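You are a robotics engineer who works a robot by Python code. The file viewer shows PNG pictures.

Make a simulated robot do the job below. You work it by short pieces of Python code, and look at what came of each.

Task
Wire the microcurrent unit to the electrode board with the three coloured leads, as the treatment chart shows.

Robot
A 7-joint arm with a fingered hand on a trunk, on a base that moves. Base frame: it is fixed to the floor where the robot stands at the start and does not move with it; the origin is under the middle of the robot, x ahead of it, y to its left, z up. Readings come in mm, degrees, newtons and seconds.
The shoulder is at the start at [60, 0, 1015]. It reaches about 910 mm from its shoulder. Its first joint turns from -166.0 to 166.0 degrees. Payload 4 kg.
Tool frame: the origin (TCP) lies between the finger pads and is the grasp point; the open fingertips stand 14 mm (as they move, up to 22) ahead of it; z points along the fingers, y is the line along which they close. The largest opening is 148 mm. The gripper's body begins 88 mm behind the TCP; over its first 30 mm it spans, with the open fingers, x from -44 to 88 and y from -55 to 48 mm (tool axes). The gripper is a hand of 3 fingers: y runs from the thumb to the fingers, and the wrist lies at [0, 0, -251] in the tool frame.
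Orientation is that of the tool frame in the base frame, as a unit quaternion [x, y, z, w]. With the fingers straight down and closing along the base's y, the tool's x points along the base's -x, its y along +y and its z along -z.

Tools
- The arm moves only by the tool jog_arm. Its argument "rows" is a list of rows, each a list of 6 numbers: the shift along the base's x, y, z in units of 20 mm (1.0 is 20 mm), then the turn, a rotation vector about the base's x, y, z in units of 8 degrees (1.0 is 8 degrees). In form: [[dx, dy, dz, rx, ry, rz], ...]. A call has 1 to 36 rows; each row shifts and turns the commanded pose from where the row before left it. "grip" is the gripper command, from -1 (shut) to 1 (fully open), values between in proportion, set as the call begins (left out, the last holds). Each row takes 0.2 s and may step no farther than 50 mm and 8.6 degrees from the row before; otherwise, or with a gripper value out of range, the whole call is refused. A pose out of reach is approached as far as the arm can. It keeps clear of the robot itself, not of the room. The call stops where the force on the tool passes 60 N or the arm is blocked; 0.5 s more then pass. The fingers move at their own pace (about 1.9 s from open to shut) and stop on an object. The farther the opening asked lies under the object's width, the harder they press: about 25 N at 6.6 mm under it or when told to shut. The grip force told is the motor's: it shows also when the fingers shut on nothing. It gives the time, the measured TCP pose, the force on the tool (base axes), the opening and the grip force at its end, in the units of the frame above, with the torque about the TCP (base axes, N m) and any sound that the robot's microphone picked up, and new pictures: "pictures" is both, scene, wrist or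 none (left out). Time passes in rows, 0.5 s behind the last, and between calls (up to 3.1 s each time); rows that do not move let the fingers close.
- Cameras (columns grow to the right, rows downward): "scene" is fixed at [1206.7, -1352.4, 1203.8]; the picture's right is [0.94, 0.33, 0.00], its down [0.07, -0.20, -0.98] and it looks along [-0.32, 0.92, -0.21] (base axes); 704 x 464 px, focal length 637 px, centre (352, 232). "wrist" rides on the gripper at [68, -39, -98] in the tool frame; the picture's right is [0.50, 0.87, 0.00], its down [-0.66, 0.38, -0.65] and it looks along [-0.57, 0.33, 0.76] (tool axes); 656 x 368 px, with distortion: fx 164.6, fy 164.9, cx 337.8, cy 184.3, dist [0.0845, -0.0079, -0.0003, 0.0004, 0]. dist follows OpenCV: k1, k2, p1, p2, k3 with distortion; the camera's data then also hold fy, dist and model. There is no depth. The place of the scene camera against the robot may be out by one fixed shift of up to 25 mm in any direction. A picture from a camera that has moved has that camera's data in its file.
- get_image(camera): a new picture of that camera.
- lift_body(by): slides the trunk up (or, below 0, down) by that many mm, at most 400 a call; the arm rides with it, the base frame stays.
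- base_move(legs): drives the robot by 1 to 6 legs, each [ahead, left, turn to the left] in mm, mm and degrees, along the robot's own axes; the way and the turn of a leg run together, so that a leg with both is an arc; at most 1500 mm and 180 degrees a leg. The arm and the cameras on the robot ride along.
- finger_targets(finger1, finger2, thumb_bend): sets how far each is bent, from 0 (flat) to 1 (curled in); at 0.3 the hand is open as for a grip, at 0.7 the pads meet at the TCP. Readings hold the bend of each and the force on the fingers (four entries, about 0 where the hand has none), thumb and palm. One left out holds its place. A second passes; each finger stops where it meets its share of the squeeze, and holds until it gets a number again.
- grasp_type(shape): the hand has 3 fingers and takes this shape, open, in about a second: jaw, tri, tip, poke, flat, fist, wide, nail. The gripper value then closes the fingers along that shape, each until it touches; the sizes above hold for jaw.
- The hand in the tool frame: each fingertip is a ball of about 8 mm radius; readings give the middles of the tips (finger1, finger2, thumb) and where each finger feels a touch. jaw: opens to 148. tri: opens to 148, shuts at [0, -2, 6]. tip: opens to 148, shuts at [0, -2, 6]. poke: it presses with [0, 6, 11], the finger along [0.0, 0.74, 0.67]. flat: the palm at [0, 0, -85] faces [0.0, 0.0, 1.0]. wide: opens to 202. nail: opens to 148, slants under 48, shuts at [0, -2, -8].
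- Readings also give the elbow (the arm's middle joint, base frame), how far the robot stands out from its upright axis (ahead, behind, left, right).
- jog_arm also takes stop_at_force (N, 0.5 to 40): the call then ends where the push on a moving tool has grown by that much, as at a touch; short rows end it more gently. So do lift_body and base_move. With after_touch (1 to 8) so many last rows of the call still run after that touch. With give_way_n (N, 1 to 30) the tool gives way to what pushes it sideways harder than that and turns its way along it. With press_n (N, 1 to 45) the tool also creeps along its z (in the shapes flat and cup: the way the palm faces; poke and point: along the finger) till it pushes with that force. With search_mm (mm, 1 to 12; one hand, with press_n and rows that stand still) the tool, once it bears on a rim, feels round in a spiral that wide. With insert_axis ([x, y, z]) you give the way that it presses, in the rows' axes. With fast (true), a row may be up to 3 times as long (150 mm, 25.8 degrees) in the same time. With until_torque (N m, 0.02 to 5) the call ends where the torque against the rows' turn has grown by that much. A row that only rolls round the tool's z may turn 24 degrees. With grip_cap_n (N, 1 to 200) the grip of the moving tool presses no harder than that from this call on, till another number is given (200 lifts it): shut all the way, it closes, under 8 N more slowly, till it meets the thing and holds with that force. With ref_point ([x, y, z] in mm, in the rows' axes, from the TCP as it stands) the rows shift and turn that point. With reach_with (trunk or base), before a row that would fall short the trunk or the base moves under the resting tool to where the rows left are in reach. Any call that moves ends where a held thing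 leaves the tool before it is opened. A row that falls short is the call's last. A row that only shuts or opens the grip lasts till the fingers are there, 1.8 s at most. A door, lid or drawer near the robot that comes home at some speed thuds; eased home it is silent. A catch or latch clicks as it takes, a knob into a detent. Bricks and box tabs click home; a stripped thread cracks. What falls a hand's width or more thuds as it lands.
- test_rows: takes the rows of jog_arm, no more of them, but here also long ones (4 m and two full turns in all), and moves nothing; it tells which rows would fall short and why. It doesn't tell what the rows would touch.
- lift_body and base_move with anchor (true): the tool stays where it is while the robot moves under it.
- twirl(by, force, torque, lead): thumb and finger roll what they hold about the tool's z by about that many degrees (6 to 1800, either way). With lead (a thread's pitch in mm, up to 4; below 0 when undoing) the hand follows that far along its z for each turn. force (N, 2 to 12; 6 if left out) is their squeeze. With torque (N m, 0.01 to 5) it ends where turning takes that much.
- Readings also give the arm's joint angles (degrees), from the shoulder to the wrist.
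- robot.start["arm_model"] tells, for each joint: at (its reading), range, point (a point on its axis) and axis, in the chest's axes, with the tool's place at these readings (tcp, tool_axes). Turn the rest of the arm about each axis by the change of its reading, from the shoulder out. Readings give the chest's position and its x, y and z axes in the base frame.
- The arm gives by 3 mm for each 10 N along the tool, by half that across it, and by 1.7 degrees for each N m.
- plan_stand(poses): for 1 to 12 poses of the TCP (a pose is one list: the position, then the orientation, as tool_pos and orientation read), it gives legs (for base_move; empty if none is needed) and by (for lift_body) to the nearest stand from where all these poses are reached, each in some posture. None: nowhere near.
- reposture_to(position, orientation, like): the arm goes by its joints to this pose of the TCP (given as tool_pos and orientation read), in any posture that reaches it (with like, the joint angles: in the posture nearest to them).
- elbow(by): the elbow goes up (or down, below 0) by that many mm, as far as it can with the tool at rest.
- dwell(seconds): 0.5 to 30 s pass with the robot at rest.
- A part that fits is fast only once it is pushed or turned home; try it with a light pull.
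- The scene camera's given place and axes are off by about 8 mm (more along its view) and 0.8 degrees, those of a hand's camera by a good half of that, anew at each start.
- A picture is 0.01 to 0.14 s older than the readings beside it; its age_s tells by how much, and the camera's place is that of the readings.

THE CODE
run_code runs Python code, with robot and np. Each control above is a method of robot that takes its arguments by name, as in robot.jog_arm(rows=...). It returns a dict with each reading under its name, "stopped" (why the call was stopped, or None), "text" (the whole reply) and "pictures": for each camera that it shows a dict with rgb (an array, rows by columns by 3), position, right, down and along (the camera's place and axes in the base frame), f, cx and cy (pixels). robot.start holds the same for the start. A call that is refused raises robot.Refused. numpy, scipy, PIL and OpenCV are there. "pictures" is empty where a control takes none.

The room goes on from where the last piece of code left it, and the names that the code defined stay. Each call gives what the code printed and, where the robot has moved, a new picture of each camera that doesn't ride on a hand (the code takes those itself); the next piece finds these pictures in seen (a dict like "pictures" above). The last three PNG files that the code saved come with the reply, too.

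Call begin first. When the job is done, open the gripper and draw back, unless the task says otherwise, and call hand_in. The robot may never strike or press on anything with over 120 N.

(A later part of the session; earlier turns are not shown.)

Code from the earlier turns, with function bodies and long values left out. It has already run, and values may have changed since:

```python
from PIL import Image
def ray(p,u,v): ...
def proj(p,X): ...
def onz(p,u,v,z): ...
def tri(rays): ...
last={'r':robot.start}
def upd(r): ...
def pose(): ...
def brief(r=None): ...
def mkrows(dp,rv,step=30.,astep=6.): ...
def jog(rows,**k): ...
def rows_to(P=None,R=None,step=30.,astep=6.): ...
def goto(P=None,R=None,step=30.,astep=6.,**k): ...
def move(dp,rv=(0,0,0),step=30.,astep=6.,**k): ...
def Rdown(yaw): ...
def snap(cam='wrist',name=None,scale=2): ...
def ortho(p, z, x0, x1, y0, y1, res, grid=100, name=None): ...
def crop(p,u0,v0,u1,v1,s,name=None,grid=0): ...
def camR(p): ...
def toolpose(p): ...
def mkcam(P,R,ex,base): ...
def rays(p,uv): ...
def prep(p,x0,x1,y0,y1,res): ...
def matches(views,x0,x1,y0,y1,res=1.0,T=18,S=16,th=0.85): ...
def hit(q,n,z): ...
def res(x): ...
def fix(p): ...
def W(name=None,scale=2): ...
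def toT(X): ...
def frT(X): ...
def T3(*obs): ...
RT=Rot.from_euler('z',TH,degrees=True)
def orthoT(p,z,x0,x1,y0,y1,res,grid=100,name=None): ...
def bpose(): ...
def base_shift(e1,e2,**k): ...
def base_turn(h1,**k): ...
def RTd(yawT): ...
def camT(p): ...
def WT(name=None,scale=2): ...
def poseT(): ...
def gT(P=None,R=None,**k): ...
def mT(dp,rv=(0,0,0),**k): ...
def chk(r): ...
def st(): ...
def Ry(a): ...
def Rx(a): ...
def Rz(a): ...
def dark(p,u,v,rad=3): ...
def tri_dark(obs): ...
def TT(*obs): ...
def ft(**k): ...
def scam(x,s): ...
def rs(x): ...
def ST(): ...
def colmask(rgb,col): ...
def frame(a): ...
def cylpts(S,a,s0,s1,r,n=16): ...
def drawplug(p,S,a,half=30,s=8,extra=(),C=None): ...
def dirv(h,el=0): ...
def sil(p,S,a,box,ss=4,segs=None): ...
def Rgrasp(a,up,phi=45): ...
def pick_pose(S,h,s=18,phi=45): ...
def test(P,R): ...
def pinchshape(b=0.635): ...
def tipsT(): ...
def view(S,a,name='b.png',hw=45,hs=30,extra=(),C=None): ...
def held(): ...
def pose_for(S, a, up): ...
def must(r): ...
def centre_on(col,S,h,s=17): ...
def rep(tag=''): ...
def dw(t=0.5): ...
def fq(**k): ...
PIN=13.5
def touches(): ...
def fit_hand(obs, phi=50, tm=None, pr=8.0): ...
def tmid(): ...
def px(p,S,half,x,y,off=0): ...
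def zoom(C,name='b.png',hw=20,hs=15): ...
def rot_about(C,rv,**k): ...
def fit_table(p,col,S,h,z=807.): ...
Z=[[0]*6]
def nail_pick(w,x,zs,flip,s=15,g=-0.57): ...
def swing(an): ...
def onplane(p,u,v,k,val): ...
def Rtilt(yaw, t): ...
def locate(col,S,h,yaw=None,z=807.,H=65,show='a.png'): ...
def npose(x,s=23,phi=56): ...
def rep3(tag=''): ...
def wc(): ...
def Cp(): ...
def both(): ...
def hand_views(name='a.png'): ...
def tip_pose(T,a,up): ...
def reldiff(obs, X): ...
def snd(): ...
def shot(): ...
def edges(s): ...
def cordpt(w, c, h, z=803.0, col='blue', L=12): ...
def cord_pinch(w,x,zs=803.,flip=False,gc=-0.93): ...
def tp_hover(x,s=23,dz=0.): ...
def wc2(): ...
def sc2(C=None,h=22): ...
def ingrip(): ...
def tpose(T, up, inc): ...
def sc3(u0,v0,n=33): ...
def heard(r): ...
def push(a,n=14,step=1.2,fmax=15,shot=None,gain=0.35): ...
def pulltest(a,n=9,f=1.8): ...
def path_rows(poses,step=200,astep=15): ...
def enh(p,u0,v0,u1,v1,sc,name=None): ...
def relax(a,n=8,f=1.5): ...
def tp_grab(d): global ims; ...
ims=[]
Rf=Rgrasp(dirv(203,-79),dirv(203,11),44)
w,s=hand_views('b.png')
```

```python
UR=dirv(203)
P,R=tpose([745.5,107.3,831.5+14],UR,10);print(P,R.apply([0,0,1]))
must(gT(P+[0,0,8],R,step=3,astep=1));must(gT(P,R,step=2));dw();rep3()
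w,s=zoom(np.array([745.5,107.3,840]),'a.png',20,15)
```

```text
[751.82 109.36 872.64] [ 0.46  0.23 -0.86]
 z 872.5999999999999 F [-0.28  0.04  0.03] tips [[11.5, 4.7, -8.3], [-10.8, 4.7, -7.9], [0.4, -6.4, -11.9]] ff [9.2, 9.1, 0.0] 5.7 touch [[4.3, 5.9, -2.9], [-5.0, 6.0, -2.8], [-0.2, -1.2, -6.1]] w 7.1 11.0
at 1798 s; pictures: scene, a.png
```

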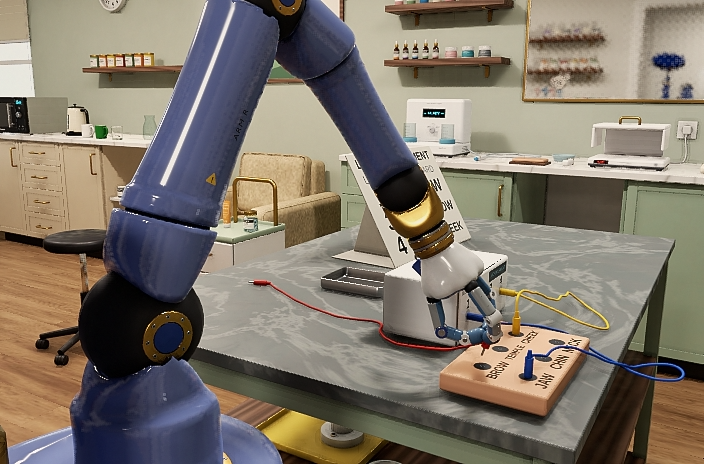

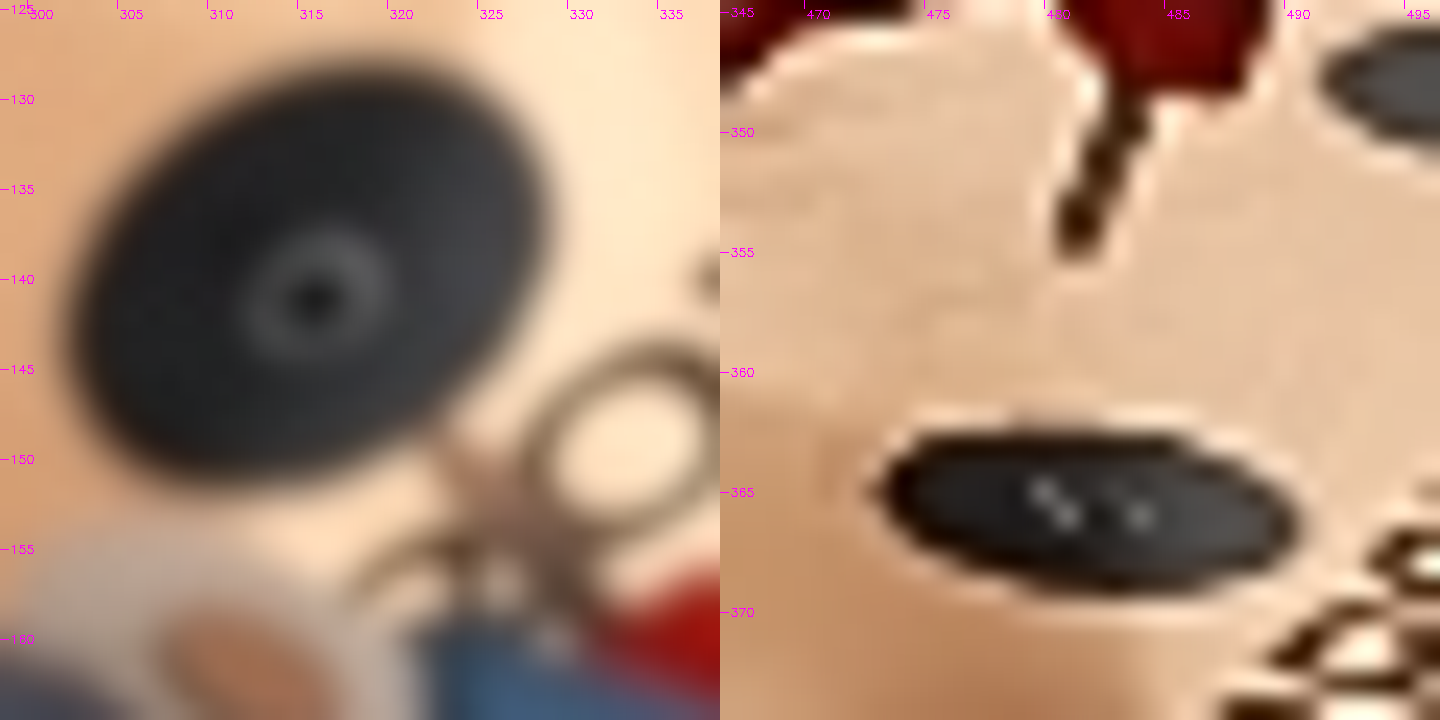

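```python
D=reldiff([(w,(323.2,149.2),(316.0,141.1)),(s,(481.2,354.9),(482.1,365.7))],np.array([745.5,107.3,846]))
must(mT(D+[0,0,4],step=1.5));dw();rep3()
w,s=zoom(np.array([745.5,107.3,836]),'a.png',15,10)
```

```text
tip [743.51 108.67 847.28] D [  2.99  -2.22 -14.81] res [ 0.    0.   -0.04 -0.01 -0.    0.    0.06 -0.04]
 z 862.6999999999999 F [ 0.08  0.43 -0.05] tips [[11.5, 4.7, -8.3], [-10.8, 4.7, -7.9], [0.4, -6.4, -11.9]] ff [9.1, 9.1, 0.0] 5.9 touch [[4.9, 6.1, -3.0], [-5.3, 5.5, -2.7], [0.3, -1.2, -6.0]] w 7.0 10.7
at 1801 s; pictures: scene, a.png
```

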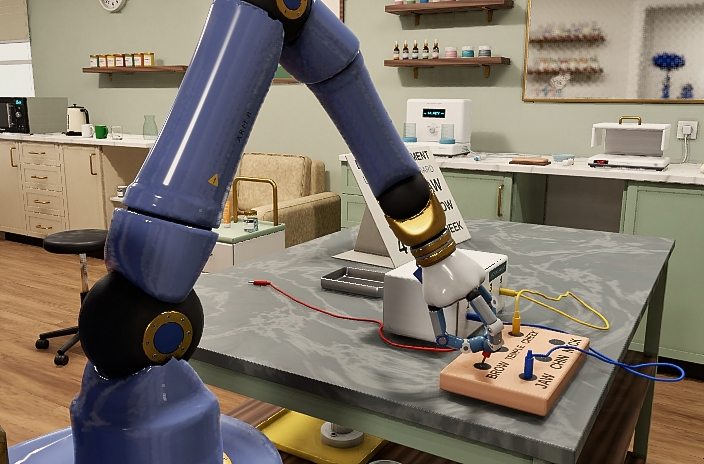

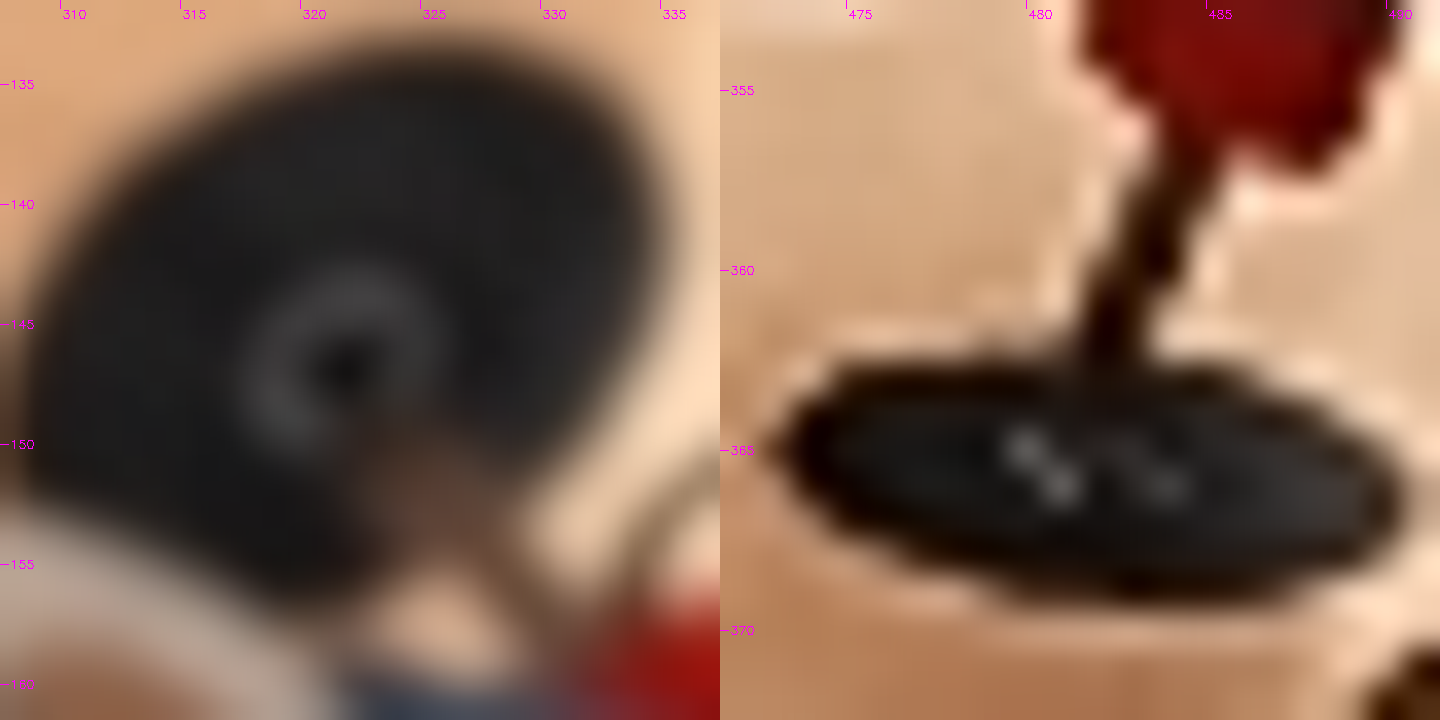

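```python
D=reldiff([(w,(323.2,149.4),(321.8,146.8)),(s,(482.2,363.3),(482.1,365.7))],np.array([745.5,107.3,836]))
print(poseT()[0])
must(mT([D[0],D[1],0],step=0.7));dw(0.5);P0=poseT()[0];print(P0)
r=mT([0,0,-12],step=0.7,stop_at_force=2.5);dw(0.5);rep3();print(poseT()[0]-P0)
w,s=zoom(np.array([745.5,107.3,838]),'a.png',15,12)
```

```text
tip [746.42 106.11 836.13] D [ 0.28  0.02 -3.4 ] res [ 0.04  0.01 -0.08 -0.02 -0.06  0.04  0.12 -0.08]
[754.01 108.28 862.7 ]
[754.01 108.28 862.7 ]
   ! stopped in row 10: the force on the tool changed by as much as was asked; the commanded pose now lies on the row's line, as far along as the tool got
 z 856.3999999999999 F [ 0.94 -0.06  1.73] tips [[11.5, 4.7, -8.3], [-10.8, 4.7, -7.9], [0.4, -6.4, -11.9]] ff [9.5, 9.4, 0.0] 5.7 touch [[5.2, 5.7, -1.7], [-4.4, 5.7, -1.3], [0.1, -1.1, -6.1]] w 7.0 10.7
[ 0.38  1.1  -6.3 ]
at 1805 s; pictures: scene, a.png
```

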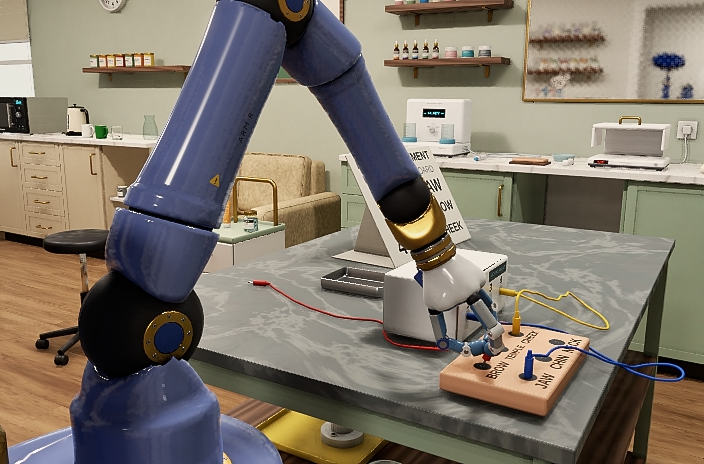

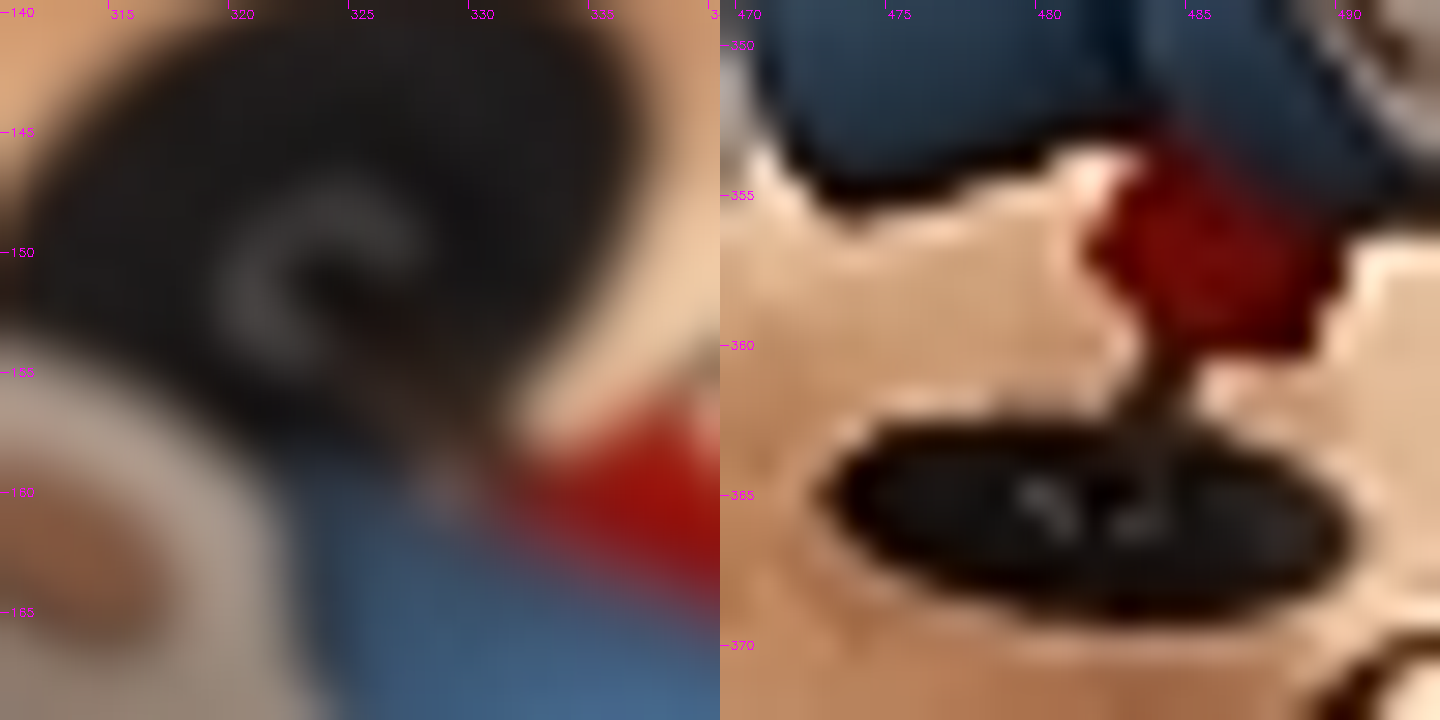

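```python
ims=[];sims=[]
DN=[0,0,-1]
for i in range(3):
    r=jog(mkrows(RT.apply(dirv(200)*2.8),np.zeros(3),0.8)+Z,press_n=3,insert_axis=DN);snd();dw(0.5);rep3(i);print(poseT()[0]);wc2();sc3(468,340)
Image.fromarray(np.vstack([np.hstack(ims),np.hstack(sims)])).save('a.png')
```

```text
0 z 857.4999999999999 F [1.07 0.71 1.92] tips [[11.5, 5.0, -8.1], [-10.4, 5.0, -6.5], [0.1, -4.6, -12.2]] ff [10.8, 10.5, 0.0] 6.5 touch [[5.5, 6.8, -2.4], [-5.6, 5.3, -1.6], [0.1, 0.9, -5.8]] w 5.3 11.0
[752.13 107.06 857.5 ]
1 z 856.8999999999999 F [1.76 0.49 3.15] tips [[11.5, 5.0, -8.1], [-10.4, 5.0, -6.5], [0.1, -4.6, -12.2]] ff [11.6, 11.7, 0.1] 5.1 touch [[6.3, 6.9, -1.9], [-5.5, 7.1, -1.9], [-0.3, -0.5, -5.6]] w 4.6 11.2
[750.64 106.85 856.9 ]
2 z 855.9999999999999 F [1.   0.81 2.92] tips [[12.7, 3.7, -7.8], [-10.4, 5.0, -6.5], [-0.7, -5.7, -10.9]] ff [11.5, 11.5, 0.0] 5.2 touch [[6.1, 5.6, -1.9], [-5.1, 6.2, -1.9], [0.0, 0.0, -4.7]] w 4.0 10.7
[746.28 105.72 856.  ]
at 1810 s; pictures: scene, a.png
```

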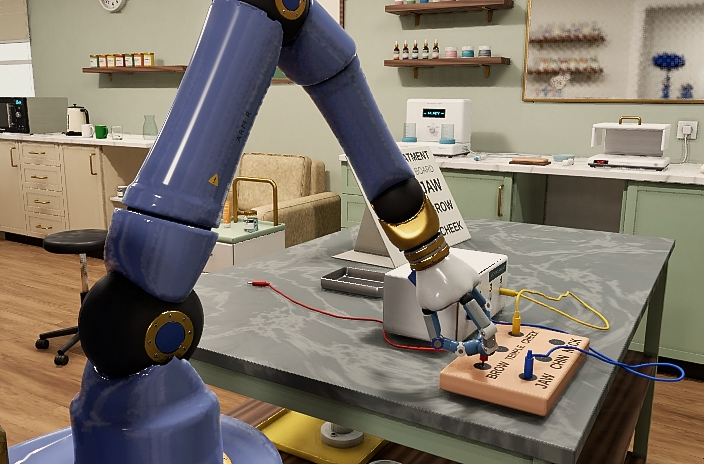

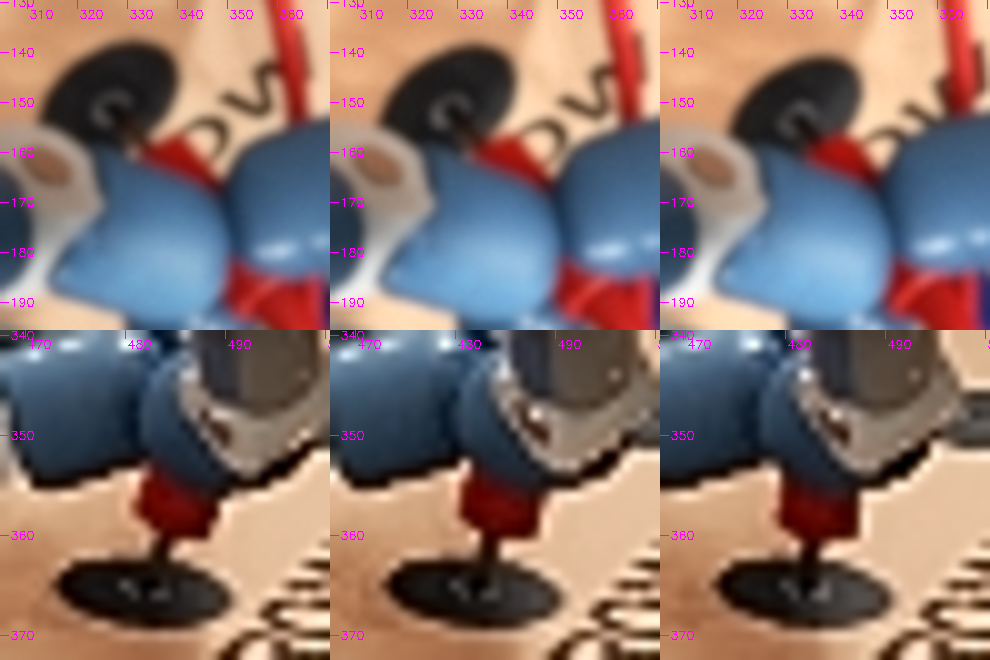

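```python
ims=[];sims=[]
got=push(DN,n=4,fmax=7.3,gain=0.2,shot=lambda:(wc2(),sc3(468,340)))
Image.fromarray(np.vstack([np.hstack(ims),np.hstack(sims)])).save('a.png');rep3()
```

```text
0 F [0.88 1.23 3.4 ] P [746.56 105.37 855.9 ] w 4.0 [11.7, 11.4] 5.5 [-0.3, 0.3, -5.2] 
1 F [1.29 0.51 4.55] P [747.14 106.   855.2 ] w 4.0 [11.6, 11.6] 5.3 [-0.3, 0.4, -5.8] 
2 F [0.66 0.6  5.96] P [747.43 106.06 854.7 ] w 3.7 [11.7, 11.4] 5.1 [0.1, 0.2, -5.4] 
3 F [-0.03 -0.27  4.91] P [746.77 107.25 853.6 ] w 3.7 [11.0, 11.4] 6.6 [0.2, -0.5, -4.7] 
 z 853.5999999999999 F [-0.03 -0.27  4.91] tips [[12.7, 3.7, -7.8], [-10.4, 5.0, -6.5], [0.0, -4.7, -11.6]] ff [11.0, 11.4, 0.0] 6.6 touch [[6.6, 6.5, -2.2], [-4.9, 6.3, -1.8], [0.2, -0.5, -4.7]] w 3.7 10.8
at 1815 s; pictures: scene, a.png
```

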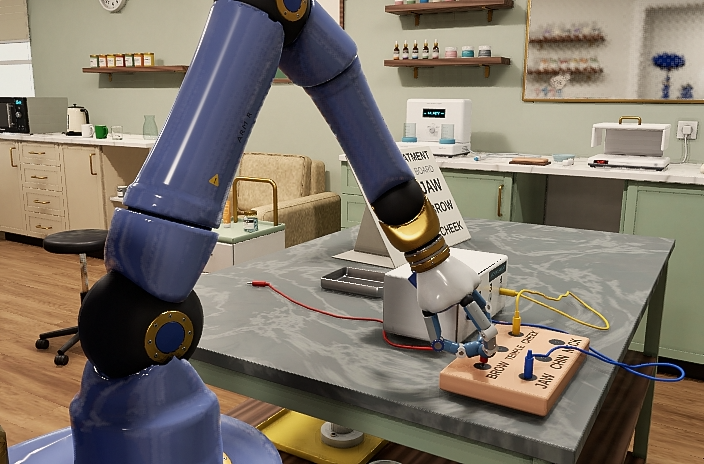

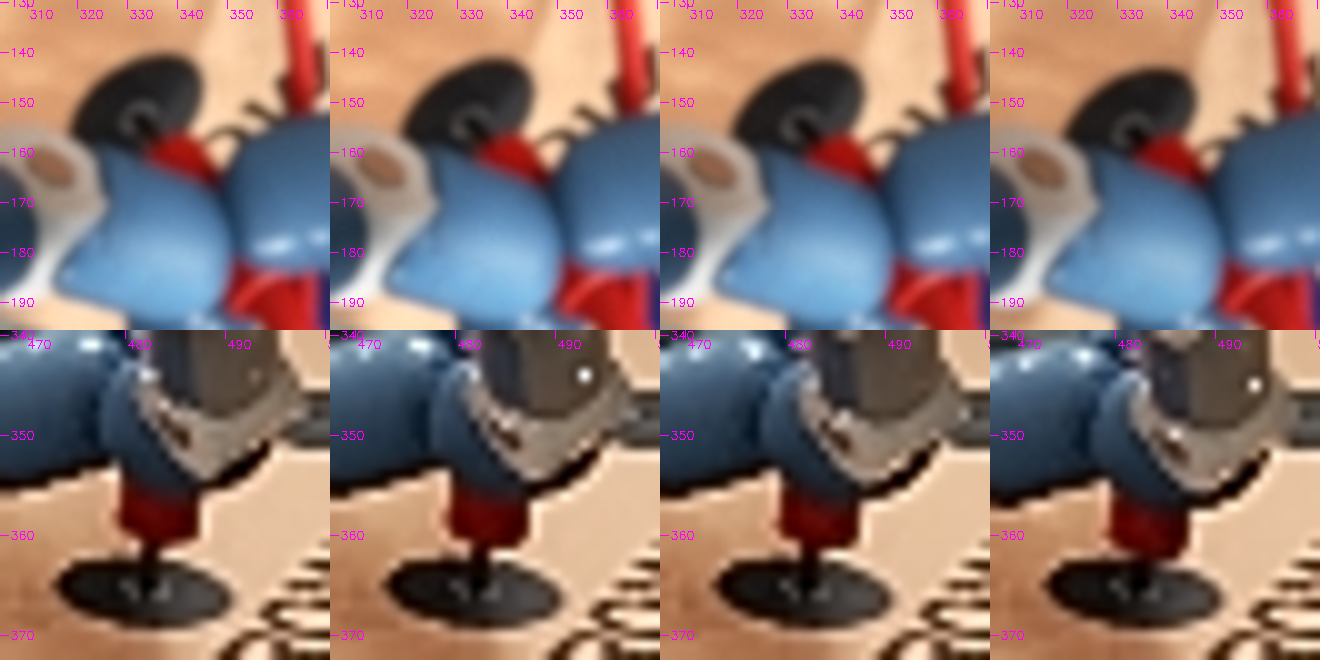

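```python
ims=[];sims=[]
got=push(DN,n=5,fmax=7.3,gain=0.2,shot=lambda:(wc2(),sc3(468,340)))
Image.fromarray(np.vstack([np.hstack(ims[-4:]),np.hstack(sims[-4:])])).save('a.png');rep3()
```

```text
0 F [-0.92 -0.09  7.99] P [746.47 105.76 852.1 ] w 3.8 [12.2, 12.0] 6.6 [0.1, 0.3, -6.2] 
 z 852.0999999999999 F [-0.92 -0.09  7.99] tips [[12.7, 3.7, -7.8], [-10.4, 5.0, -6.5], [0.0, -4.7, -11.6]] ff [12.2, 12.0, 0.0] 6.6 touch [[7.0, 5.9, -0.8], [-5.1, 5.9, -2.0], [0.1, 0.3, -6.2]] w 3.8 11.4
at 1817 s; pictures: scene, a.png
```

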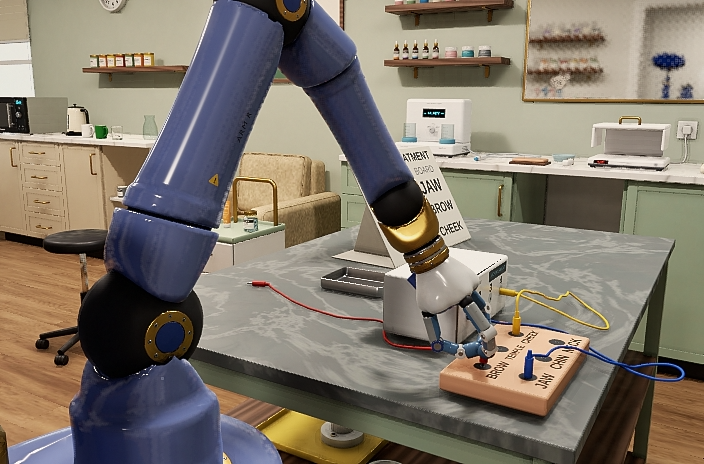

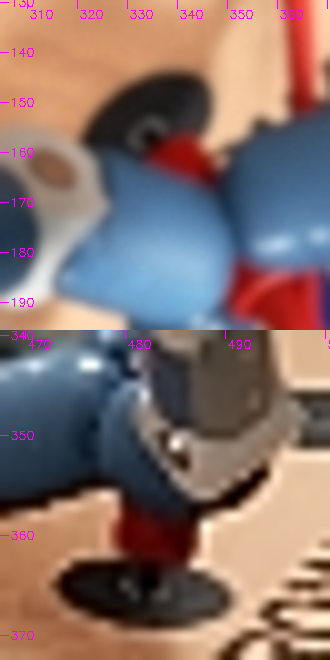

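```python
ims=[];sims=[]
got=push(DN,n=4,fmax=12,gain=0.2,shot=lambda:(wc2(),sc3(468,340)))
Image.fromarray(np.vstack([np.hstack(ims[-4:]),np.hstack(sims[-4:])])).save('a.png');rep3()
```

```text
0 F [-0.68 -1.15  9.2 ] P [745.55 105.77 851.4 ] w 4.5 [12.2, 13.2] 7.1 [0.5, 0.8, -6.4] 
1 F [-0.73  0.11 11.18] P [745.64 106.3  850.4 ] w 4.5 [13.4, 13.2] 6.6 [0.0, 0.9, -6.0] 
2 F [-0.52 -0.69  8.01] P [745.41 106.45 849.  ] w 4.2 [11.6, 12.9] 6.6 [0.2, 1.0, -7.3] 
3 F [-0.95 -0.55  8.  ] P [746.12 105.99 847.7 ] w 4.1 [11.9, 12.5] 6.1 [-0.3, 0.9, -6.8] 
 z 847.6999999999999 F [-0.95 -0.55  8.  ] tips [[11.3, 2.5, -7.7], [-10.4, 5.0, -6.5], [-0.5, -4.0, -12.9]] ff [11.9, 12.5, 0.1] 6.1 touch [[6.6, 3.9, -1.3], [-5.3, 6.1, -1.6], [-0.3, 0.9, -6.8]] w 4.1 10.6
at 1822 s; pictures: scene, a.png
```

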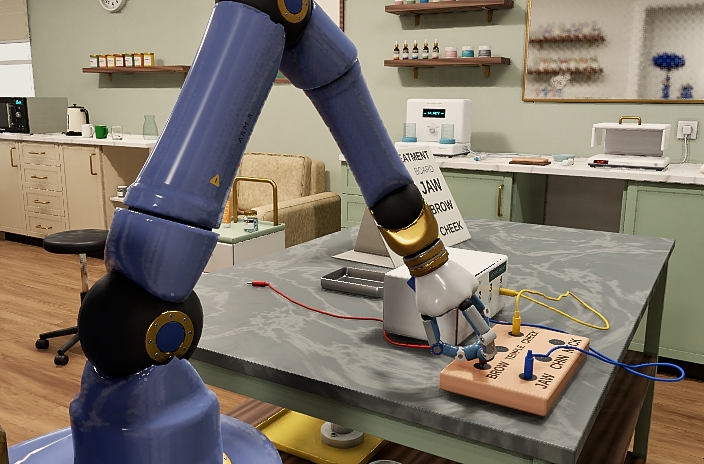

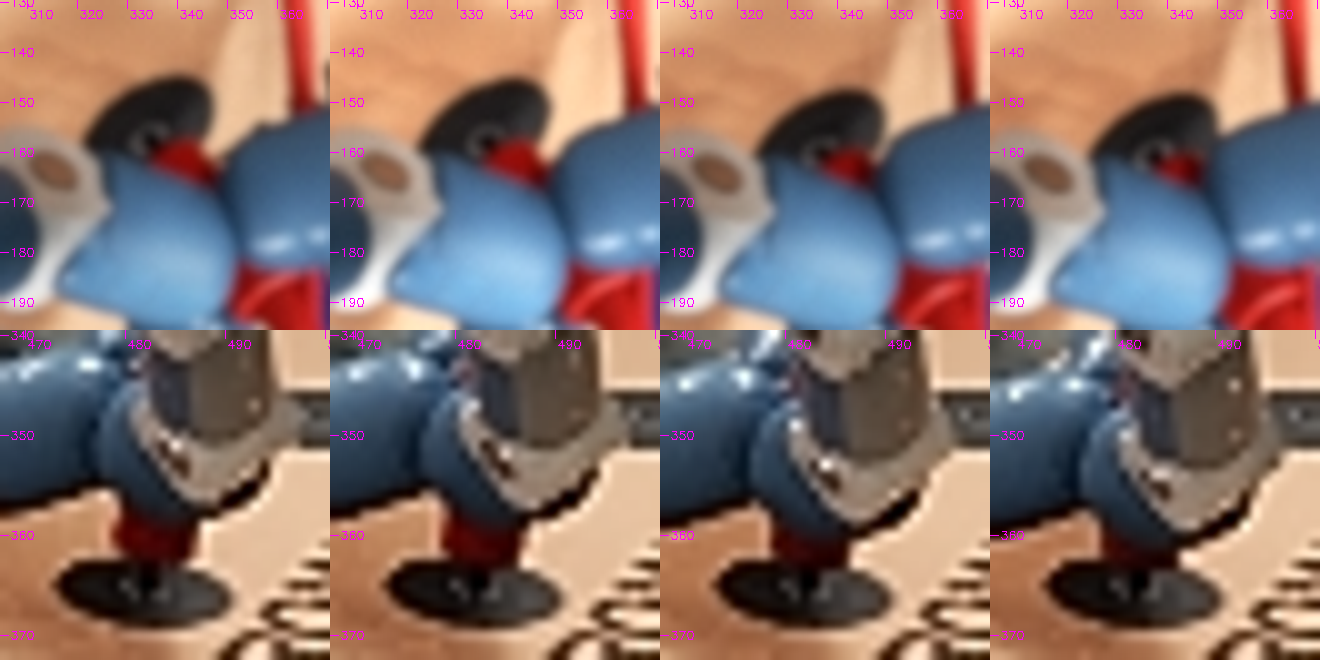

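```python
ims=[];sims=[]
relax(DN);print(poseT()[0])
jog(Z*4,grip=-0.88);dw(0.5);rep3('-.88');wc2();sc3(468,336)
jog(Z*4,grip=-0.8);dw(0.5);rep3('-.8');wc2();sc3(468,336)
jog(Z*4,grip=-0.76);must(gT([746,106.3,858.5],step=1.5));dw(0.5);rep3('-.76');wc2();sc3(468,336)
Image.fromarray(np.vstack([np.hstack(ims[-4:]),np.hstack(sims[-4:])])).save('a.png')
w,s=view([746,106.3,837],DN,'b.png',36,20)
```

```text
relaxed z 848.1999999999999 F [-0.51 -0.15  0.95] tips [[11.6, 3.0, -7.0], [-10.4, 5.0, -6.5], [0.6, -4.2, -12.3]] ff [11.0, 11.5, 0.1] 7.0 touch [[6.2, 3.6, -1.4], [-4.7, 6.5, -2.1], [-0.8, 1.2, -6.3]] w 3.8 11.5
[745.9  106.05 848.2 ]
-.88 z 847.3999999999999 F [-3.08 -0.54 -0.17] tips [[12.0, 6.9, -7.0], [-12.1, 5.6, -7.9], [0.9, -12.0, -8.1]] ff [4.2, 3.6, 0.1] 0.0 touch [[5.7, 6.4, -7.0], [-5.9, 7.9, -5.3], None] w 9.1 0.1
-.8 z 846.0999999999999 F [-0.95  0.36  0.55] tips [[12.8, 7.8, -8.1], [-12.1, 8.4, -7.6], [0.3, -15.2, -8.7]] ff [1.3, 0.6, 0.0] 0.1 touch [[5.9, 8.7, -7.7], [-6.0, 7.5, -8.0], None] w 14.8 0.0
-.76 z 860.7999999999998 F [-0.41  0.53 -0.35] tips [[15.7, 8.2, -8.0], [-13.8, 8.3, -8.4], [-0.4, -17.3, -8.1]] ff [0.1, 0.0, 0.1] 0.0 touch None w 18.1 0.0
at 1832 s; pictures: scene, a.png, b.png
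```

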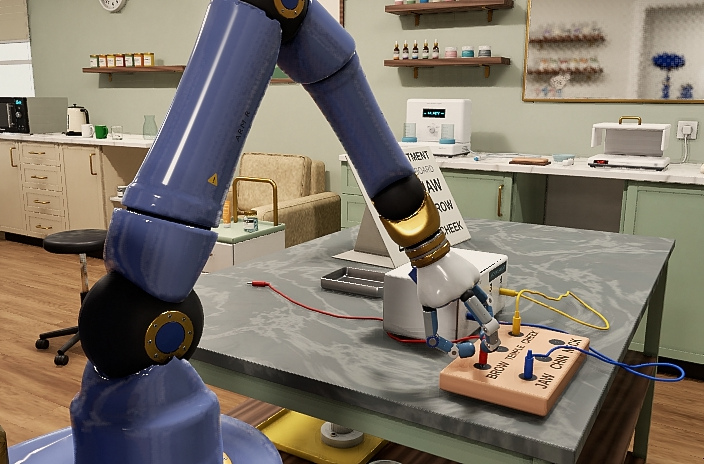

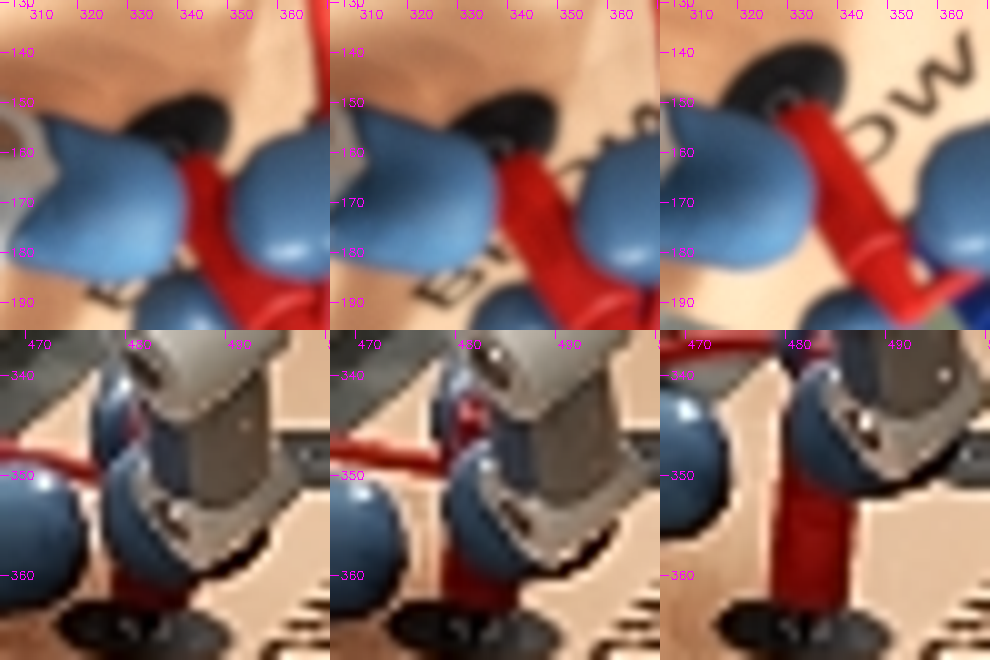

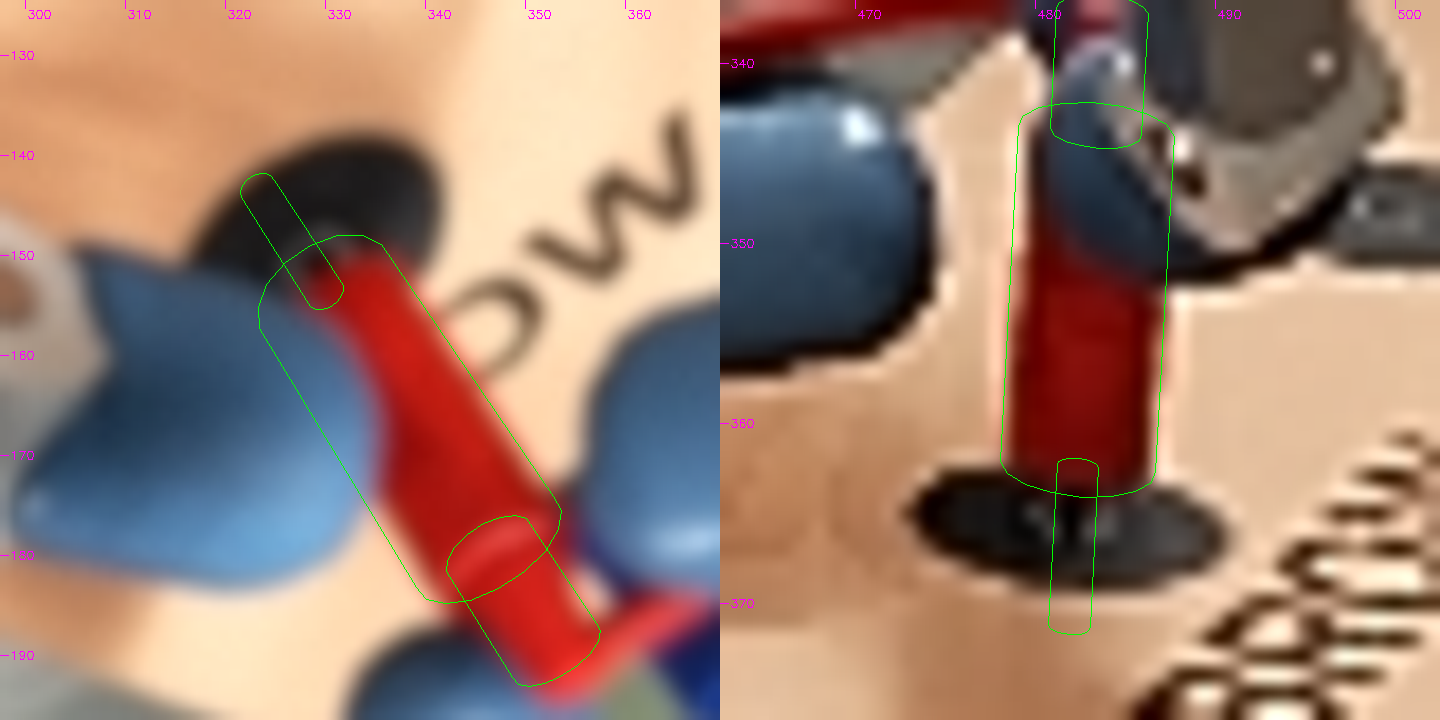

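```python
ims=[];sims=[]
must(mT([0,0,-2],step=1));dw(0.5);print(poseT()[0])
jog(Z*4,grip=-0.84,grip_cap_n=5);rep3('-.84')
jog(Z*5,grip=-1,grip_cap_n=8);rep3('8')
jog(Z*4,grip=-1,grip_cap_n=11);dw(0.5);rep3('11');wc2();sc3(468,340)
got=push(DN,n=12,fmax=15,shot=lambda:(wc2(),sc3(468,340)))
Image.fromarray(np.vstack([np.hstack(ims[:1]+ims[-3:]),np.hstack(sims[:1]+sims[-3:])])).save('a.png');rep3();print(got)
```

```text
[746.36 107.27 858.6 ]
-.84 z 858.8999999999999 F [0.07 0.01 0.24] tips [[11.5, 6.4, -9.5], [-11.5, 6.0, -8.9], [0.5, -13.3, -9.4]] ff [0.7, 2.7, 0.1] 0.5 touch [[6.3, 2.7, -6.1], [-6.6, 3.9, -5.6], [-0.3, -7.2, -1.9]] w 12.4 3.3
8 z 857.7999999999998 F [-0.02 -0.28  1.18] tips [[10.9, 5.6, -8.7], [-11.5, 6.0, -8.9], [0.7, -12.1, -8.4]] ff [2.4, 3.8, 0.1] 1.9 touch [[6.3, 3.3, -6.5], [-5.6, 3.4, -6.1], [0.1, -7.3, -1.3]] w 11.0 4.8
11 z 857.7999999999998 F [-0.29 -0.3   1.25] tips [[10.9, 5.6, -8.7], [-11.5, 6.0, -8.9], [0.7, -12.1, -8.4]] ff [2.3, 3.9, 0.0] 1.9 touch [[6.7, 2.5, -6.0], [-5.8, 4.1, -6.4], [-0.3, -6.3, -2.2]] w 11.0 4.4
0 F [-0.03 -0.08  2.76] P [746.59 106.19 858.2 ] w 11.0 [3.0, 4.2] 2.0 [0.6, -6.8, -2.1] 
1 F [0.23 0.24 3.35] P [746.25 106.32 858.  ] w 10.9 [3.6, 4.8] 1.7 [0.2, -6.1, -2.2] 
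2 F [ 0.11 -0.25  5.88] P [745.93 106.87 857.3 ] w 11.3 [5.1, 6.2] 3.6 [-0.3, -6.5, -2.3] 
3 F [-0.45 -0.62  6.8 ] P [744.59 105.46 856.3 ] w 10.8 [8.6, 10.5] 7.6 [-0.2, -6.4, -2.0] 
4 F [-0.07 -1.34  8.75] P [744.45 105.64 856.  ] w 10.9 [9.7, 11.2] 7.9 [0.3, -5.7, -2.7] 
5 F [-0.07 -1.33 11.36] P [745.47 106.16 856.5 ] w 11.1 [11.1, 12.4] 7.9 [0.8, -5.5, -2.8] 
6 F [ 1.04 -0.16 13.41] P [745.2 106.  854.1] w 11.1 [11.9, 13.6] 7.1 [-0.3, -4.9, -3.8] 
7 F [-0.57 -0.3  13.5 ] P [745.57 105.67 853.7 ] w 11.2 [12.0, 13.5] 8.0 [0.0, -5.2, -3.2] 
8 F [-0.54  0.22 14.35] P [745.76 106.73 852.2 ] w 10.9 [12.2, 13.6] 8.1 [0.2, -5.1, -2.7] 
   ! heard: snap
9 F [-0.22  1.21 10.6 ] P [746.02 104.54 850.1 ] w 10.8 [11.5, 12.8] 7.5 [0.3, -5.9, -2.9] SNAP
 z 850.0999999999999 F [-0.22  1.21 10.6 ] tips [[10.9, 5.6, -8.7], [-9.8, 7.0, -10.2], [0.2, -10.0, -9.9]] ff [11.5, 12.8, 0.1] 7.5 touch [[5.7, 4.3, -7.1], [-6.2, 4.9, -6.7], [0.3, -5.9, -2.9]] w 10.8 10.9
True
at 1849 s; pictures: scene, a.png
```

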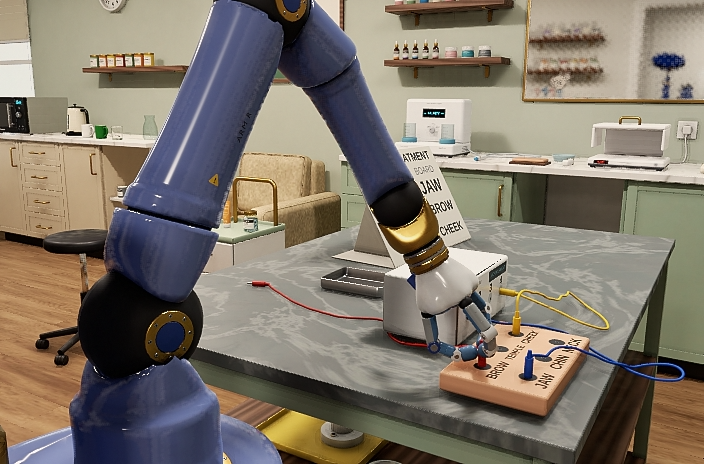

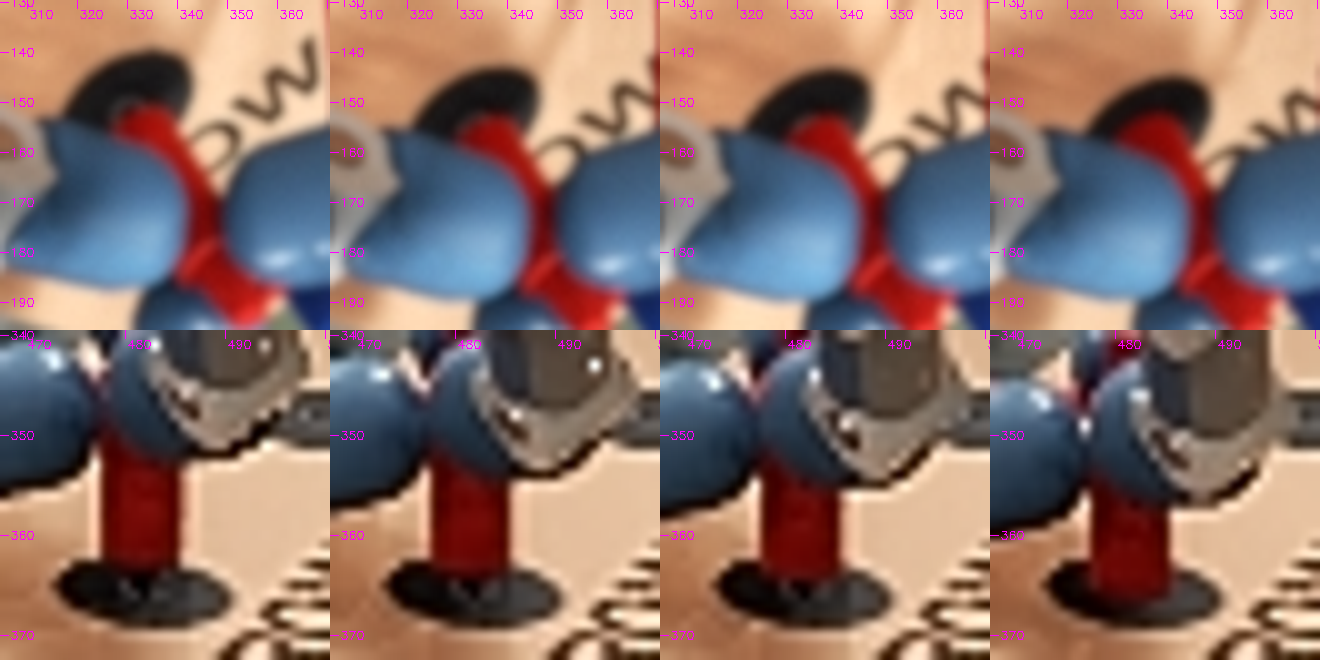

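```python
ims=[];sims=[]
push(DN,n=2,fmax=14);wc2();sc3(468,340)
pulltest(DN,n=11);wc2();sc3(468,340)
mT([0,0,-1.5],step=1)
jog(Z*4,grip=-0.86);jog(Z*5,grip=-0.7);dw(0.5);rep3('open');wc2();sc3(468,340)
r=mT([0,0,70],step=3,stop_at_force=2);dw(0.5);rep3('up');wc2();sc3(468,340)
Image.fromarray(np.vstack([np.hstack(ims),np.hstack(sims)])).save('a.png')
w=WT();Image.fromarray(w['rgb']).resize((1312,736)).save('w.png')
```

```text
0 F [-0.09 -0.23 10.9 ] P [746.32 105.52 850.5 ] w 10.9 [11.4, 12.8] 8.3 [-0.4, -5.1, -3.2] 
1 F [ 0.45  1.   13.09] P [746.17 105.28 850.3 ] w 10.9 [12.1, 13.4] 7.1 [0.2, -4.5, -3.1] 
0 [-1.23  0.62 11.07] [746.36 105.33 850.4 ]
1 [0.13 1.87 6.55] [746.4  105.13 851.  ]
2 [0.06 1.89 5.85] [745.39 106.04 850.8 ]
3 [0.02 2.32 3.44] [745.53 105.86 851.3 ]
4 [0.07 1.41 1.64] [745.39 104.61 852.2 ]
5 [0.41 0.56 0.63] [745.85 105.83 853.3 ]
6 [-0.66 -0.42 -0.09] [746.   106.07 854.7 ]
7 [-0.19 -0.32 -0.22] [746.52 105.56 855.  ]
8 [-0.78  0.66  0.28] [747.17 104.88 858.  ]
9 [-1.6  -0.33 -2.95] [746.41 106.05 860.3 ]
open z 856.9999999999999 F [ 0.05 -0.33  0.08] tips [[17.5, 9.9, -7.8], [-15.3, 9.1, -7.5], [0.1, -18.5, -7.9]] ff [0.0, 0.0, 0.1] 0.1 touch None w 22.5 0.1
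up z 925.8999999999999 F [-0.02 -0.52 -0.19] tips [[17.5, 9.9, -7.8], [-15.6, 10.3, -7.4], [0.1, -18.5, -7.9]] ff [0.1, 0.1, 0.0] 0.0 touch None w 22.5 0.1
at 1873 s; pictures: scene, a.png, w.png
```

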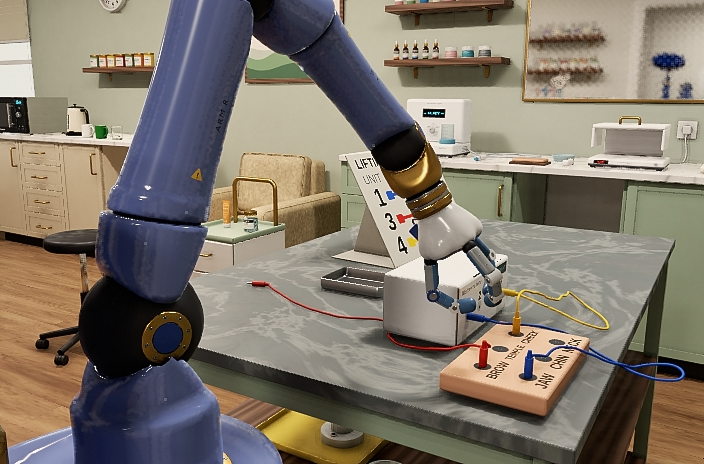

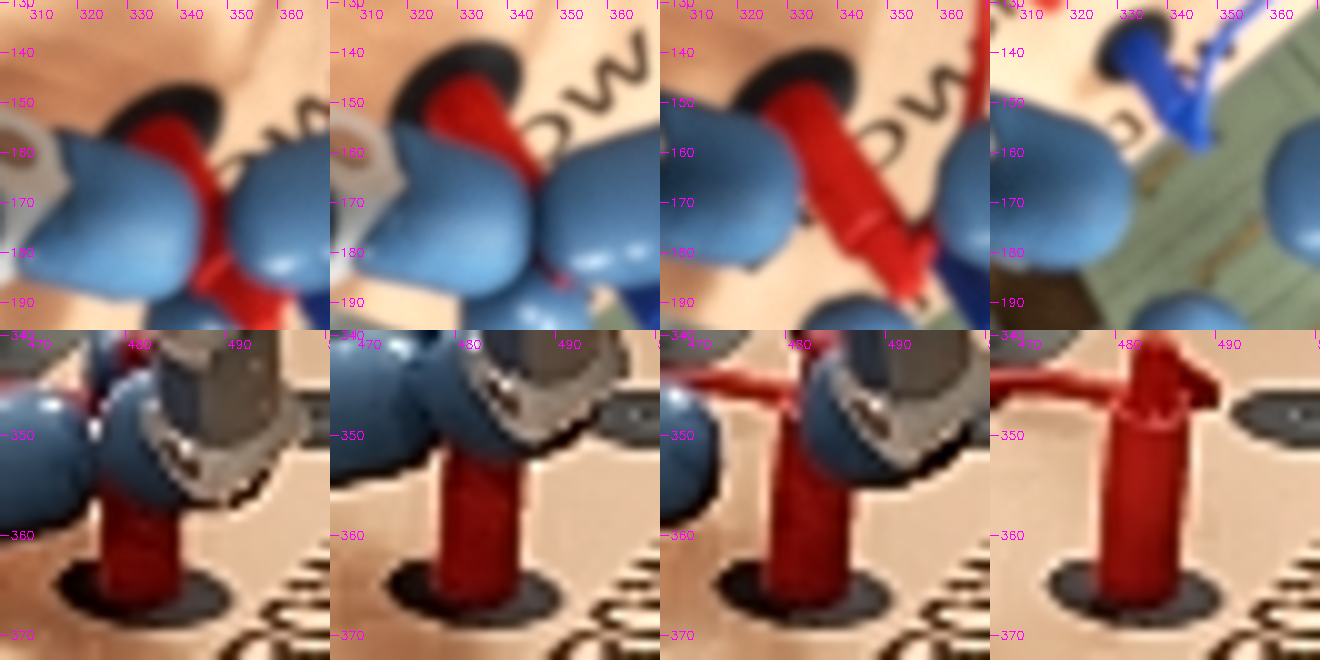

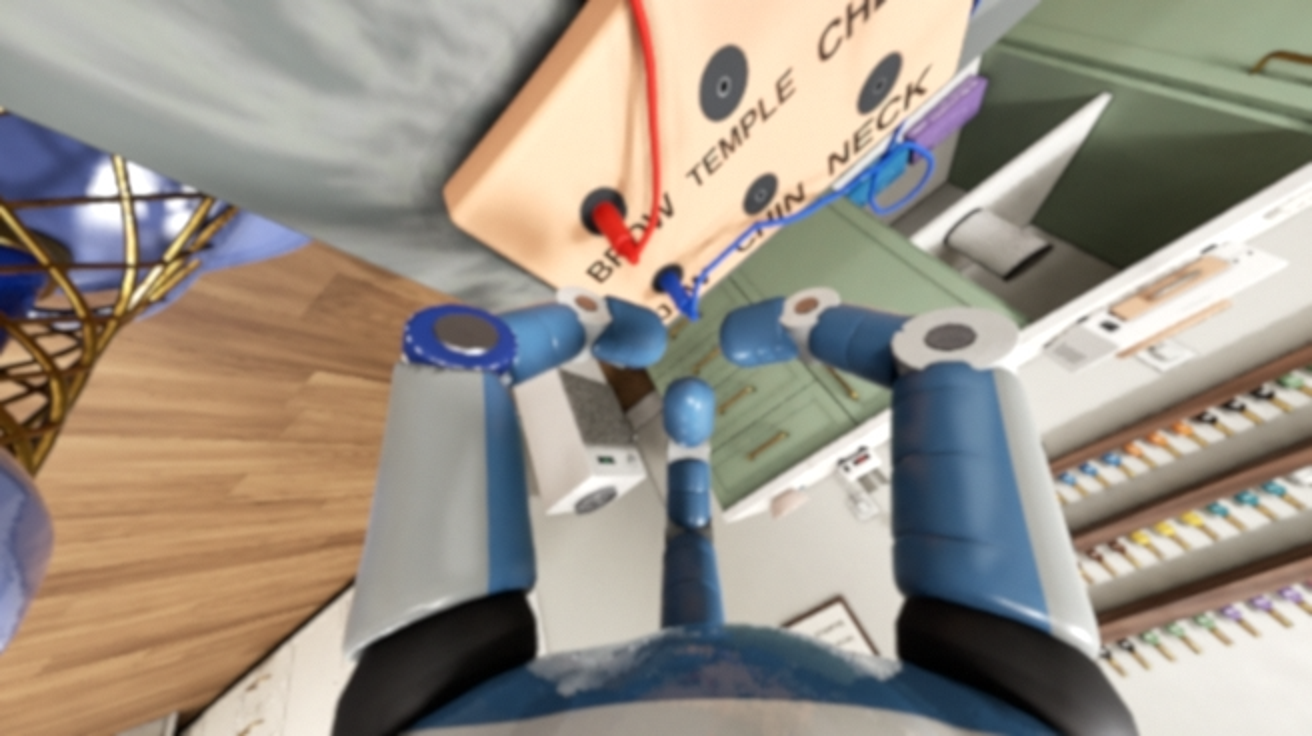

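```python
must(mT([0,0,60],step=15))
must(gT([560,140,990],Rdown(105),step=25,astep=6))
r=base_shift(330,-370);st()
s=ST();print('R2 from scene',onz(s,(252,283.5),807.),onz(s,(269,284.5),807.))
must(gT([230,300,960],Rdown(100),step=25));dw()
w=WT();Image.fromarray(w['rgb']).resize((1312,736)).save('w.png')
ortho(w,804,80,600,120,480,0.5,name='a.png');
```

```text
base (array([ 326.  , -369.04]), np.float64(89.68435079777485)) None [606.0, 333.0, 319.0, 328.0]
P [327.08 155.45 990.1 ] z [ 0.01  0.   -1.  ] F [-0.87  0.22 -0.2 ] w 22.5 gf 0.0 J [13.2, 19.7, 17.6, 87.8, -6.5, 73.4, 79.9]
Traceback (most recent call last):
  File "code198", line 4, in <module>
    s=ST();print('R2 from scene',onz(s,(252,283.5),807.),onz(s,(269,284.5),807.))
                                 ~~~^^^^^^^^^^^^^^^^^^^^
TypeError: onz() missing 1 required positional argument: 'z'
at 1878 s; pictures: scene
```

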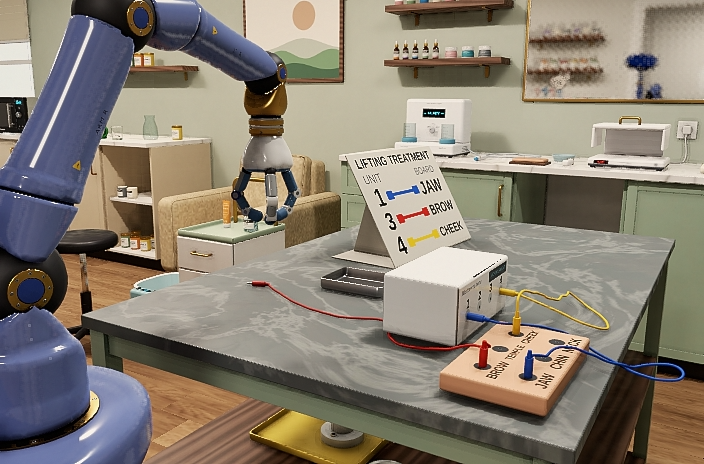

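```python
print('R2 from scene',onz(s,252,283.5,807.),onz(s,269,284.5,807.))
must(gT([230,280,930],Rdown(100),step=25));dw()
w=WT();Image.fromarray(w['rgb']).resize((1312,736)).save('w.png')
ortho(w,804,80,600,120,480,0.5,name='a.png');
```

```text
R2 from scene [155.28 311.78 807.  ] [190.88 325.53 807.  ]
at 1881 s; pictures: scene, w.png, a.png
```

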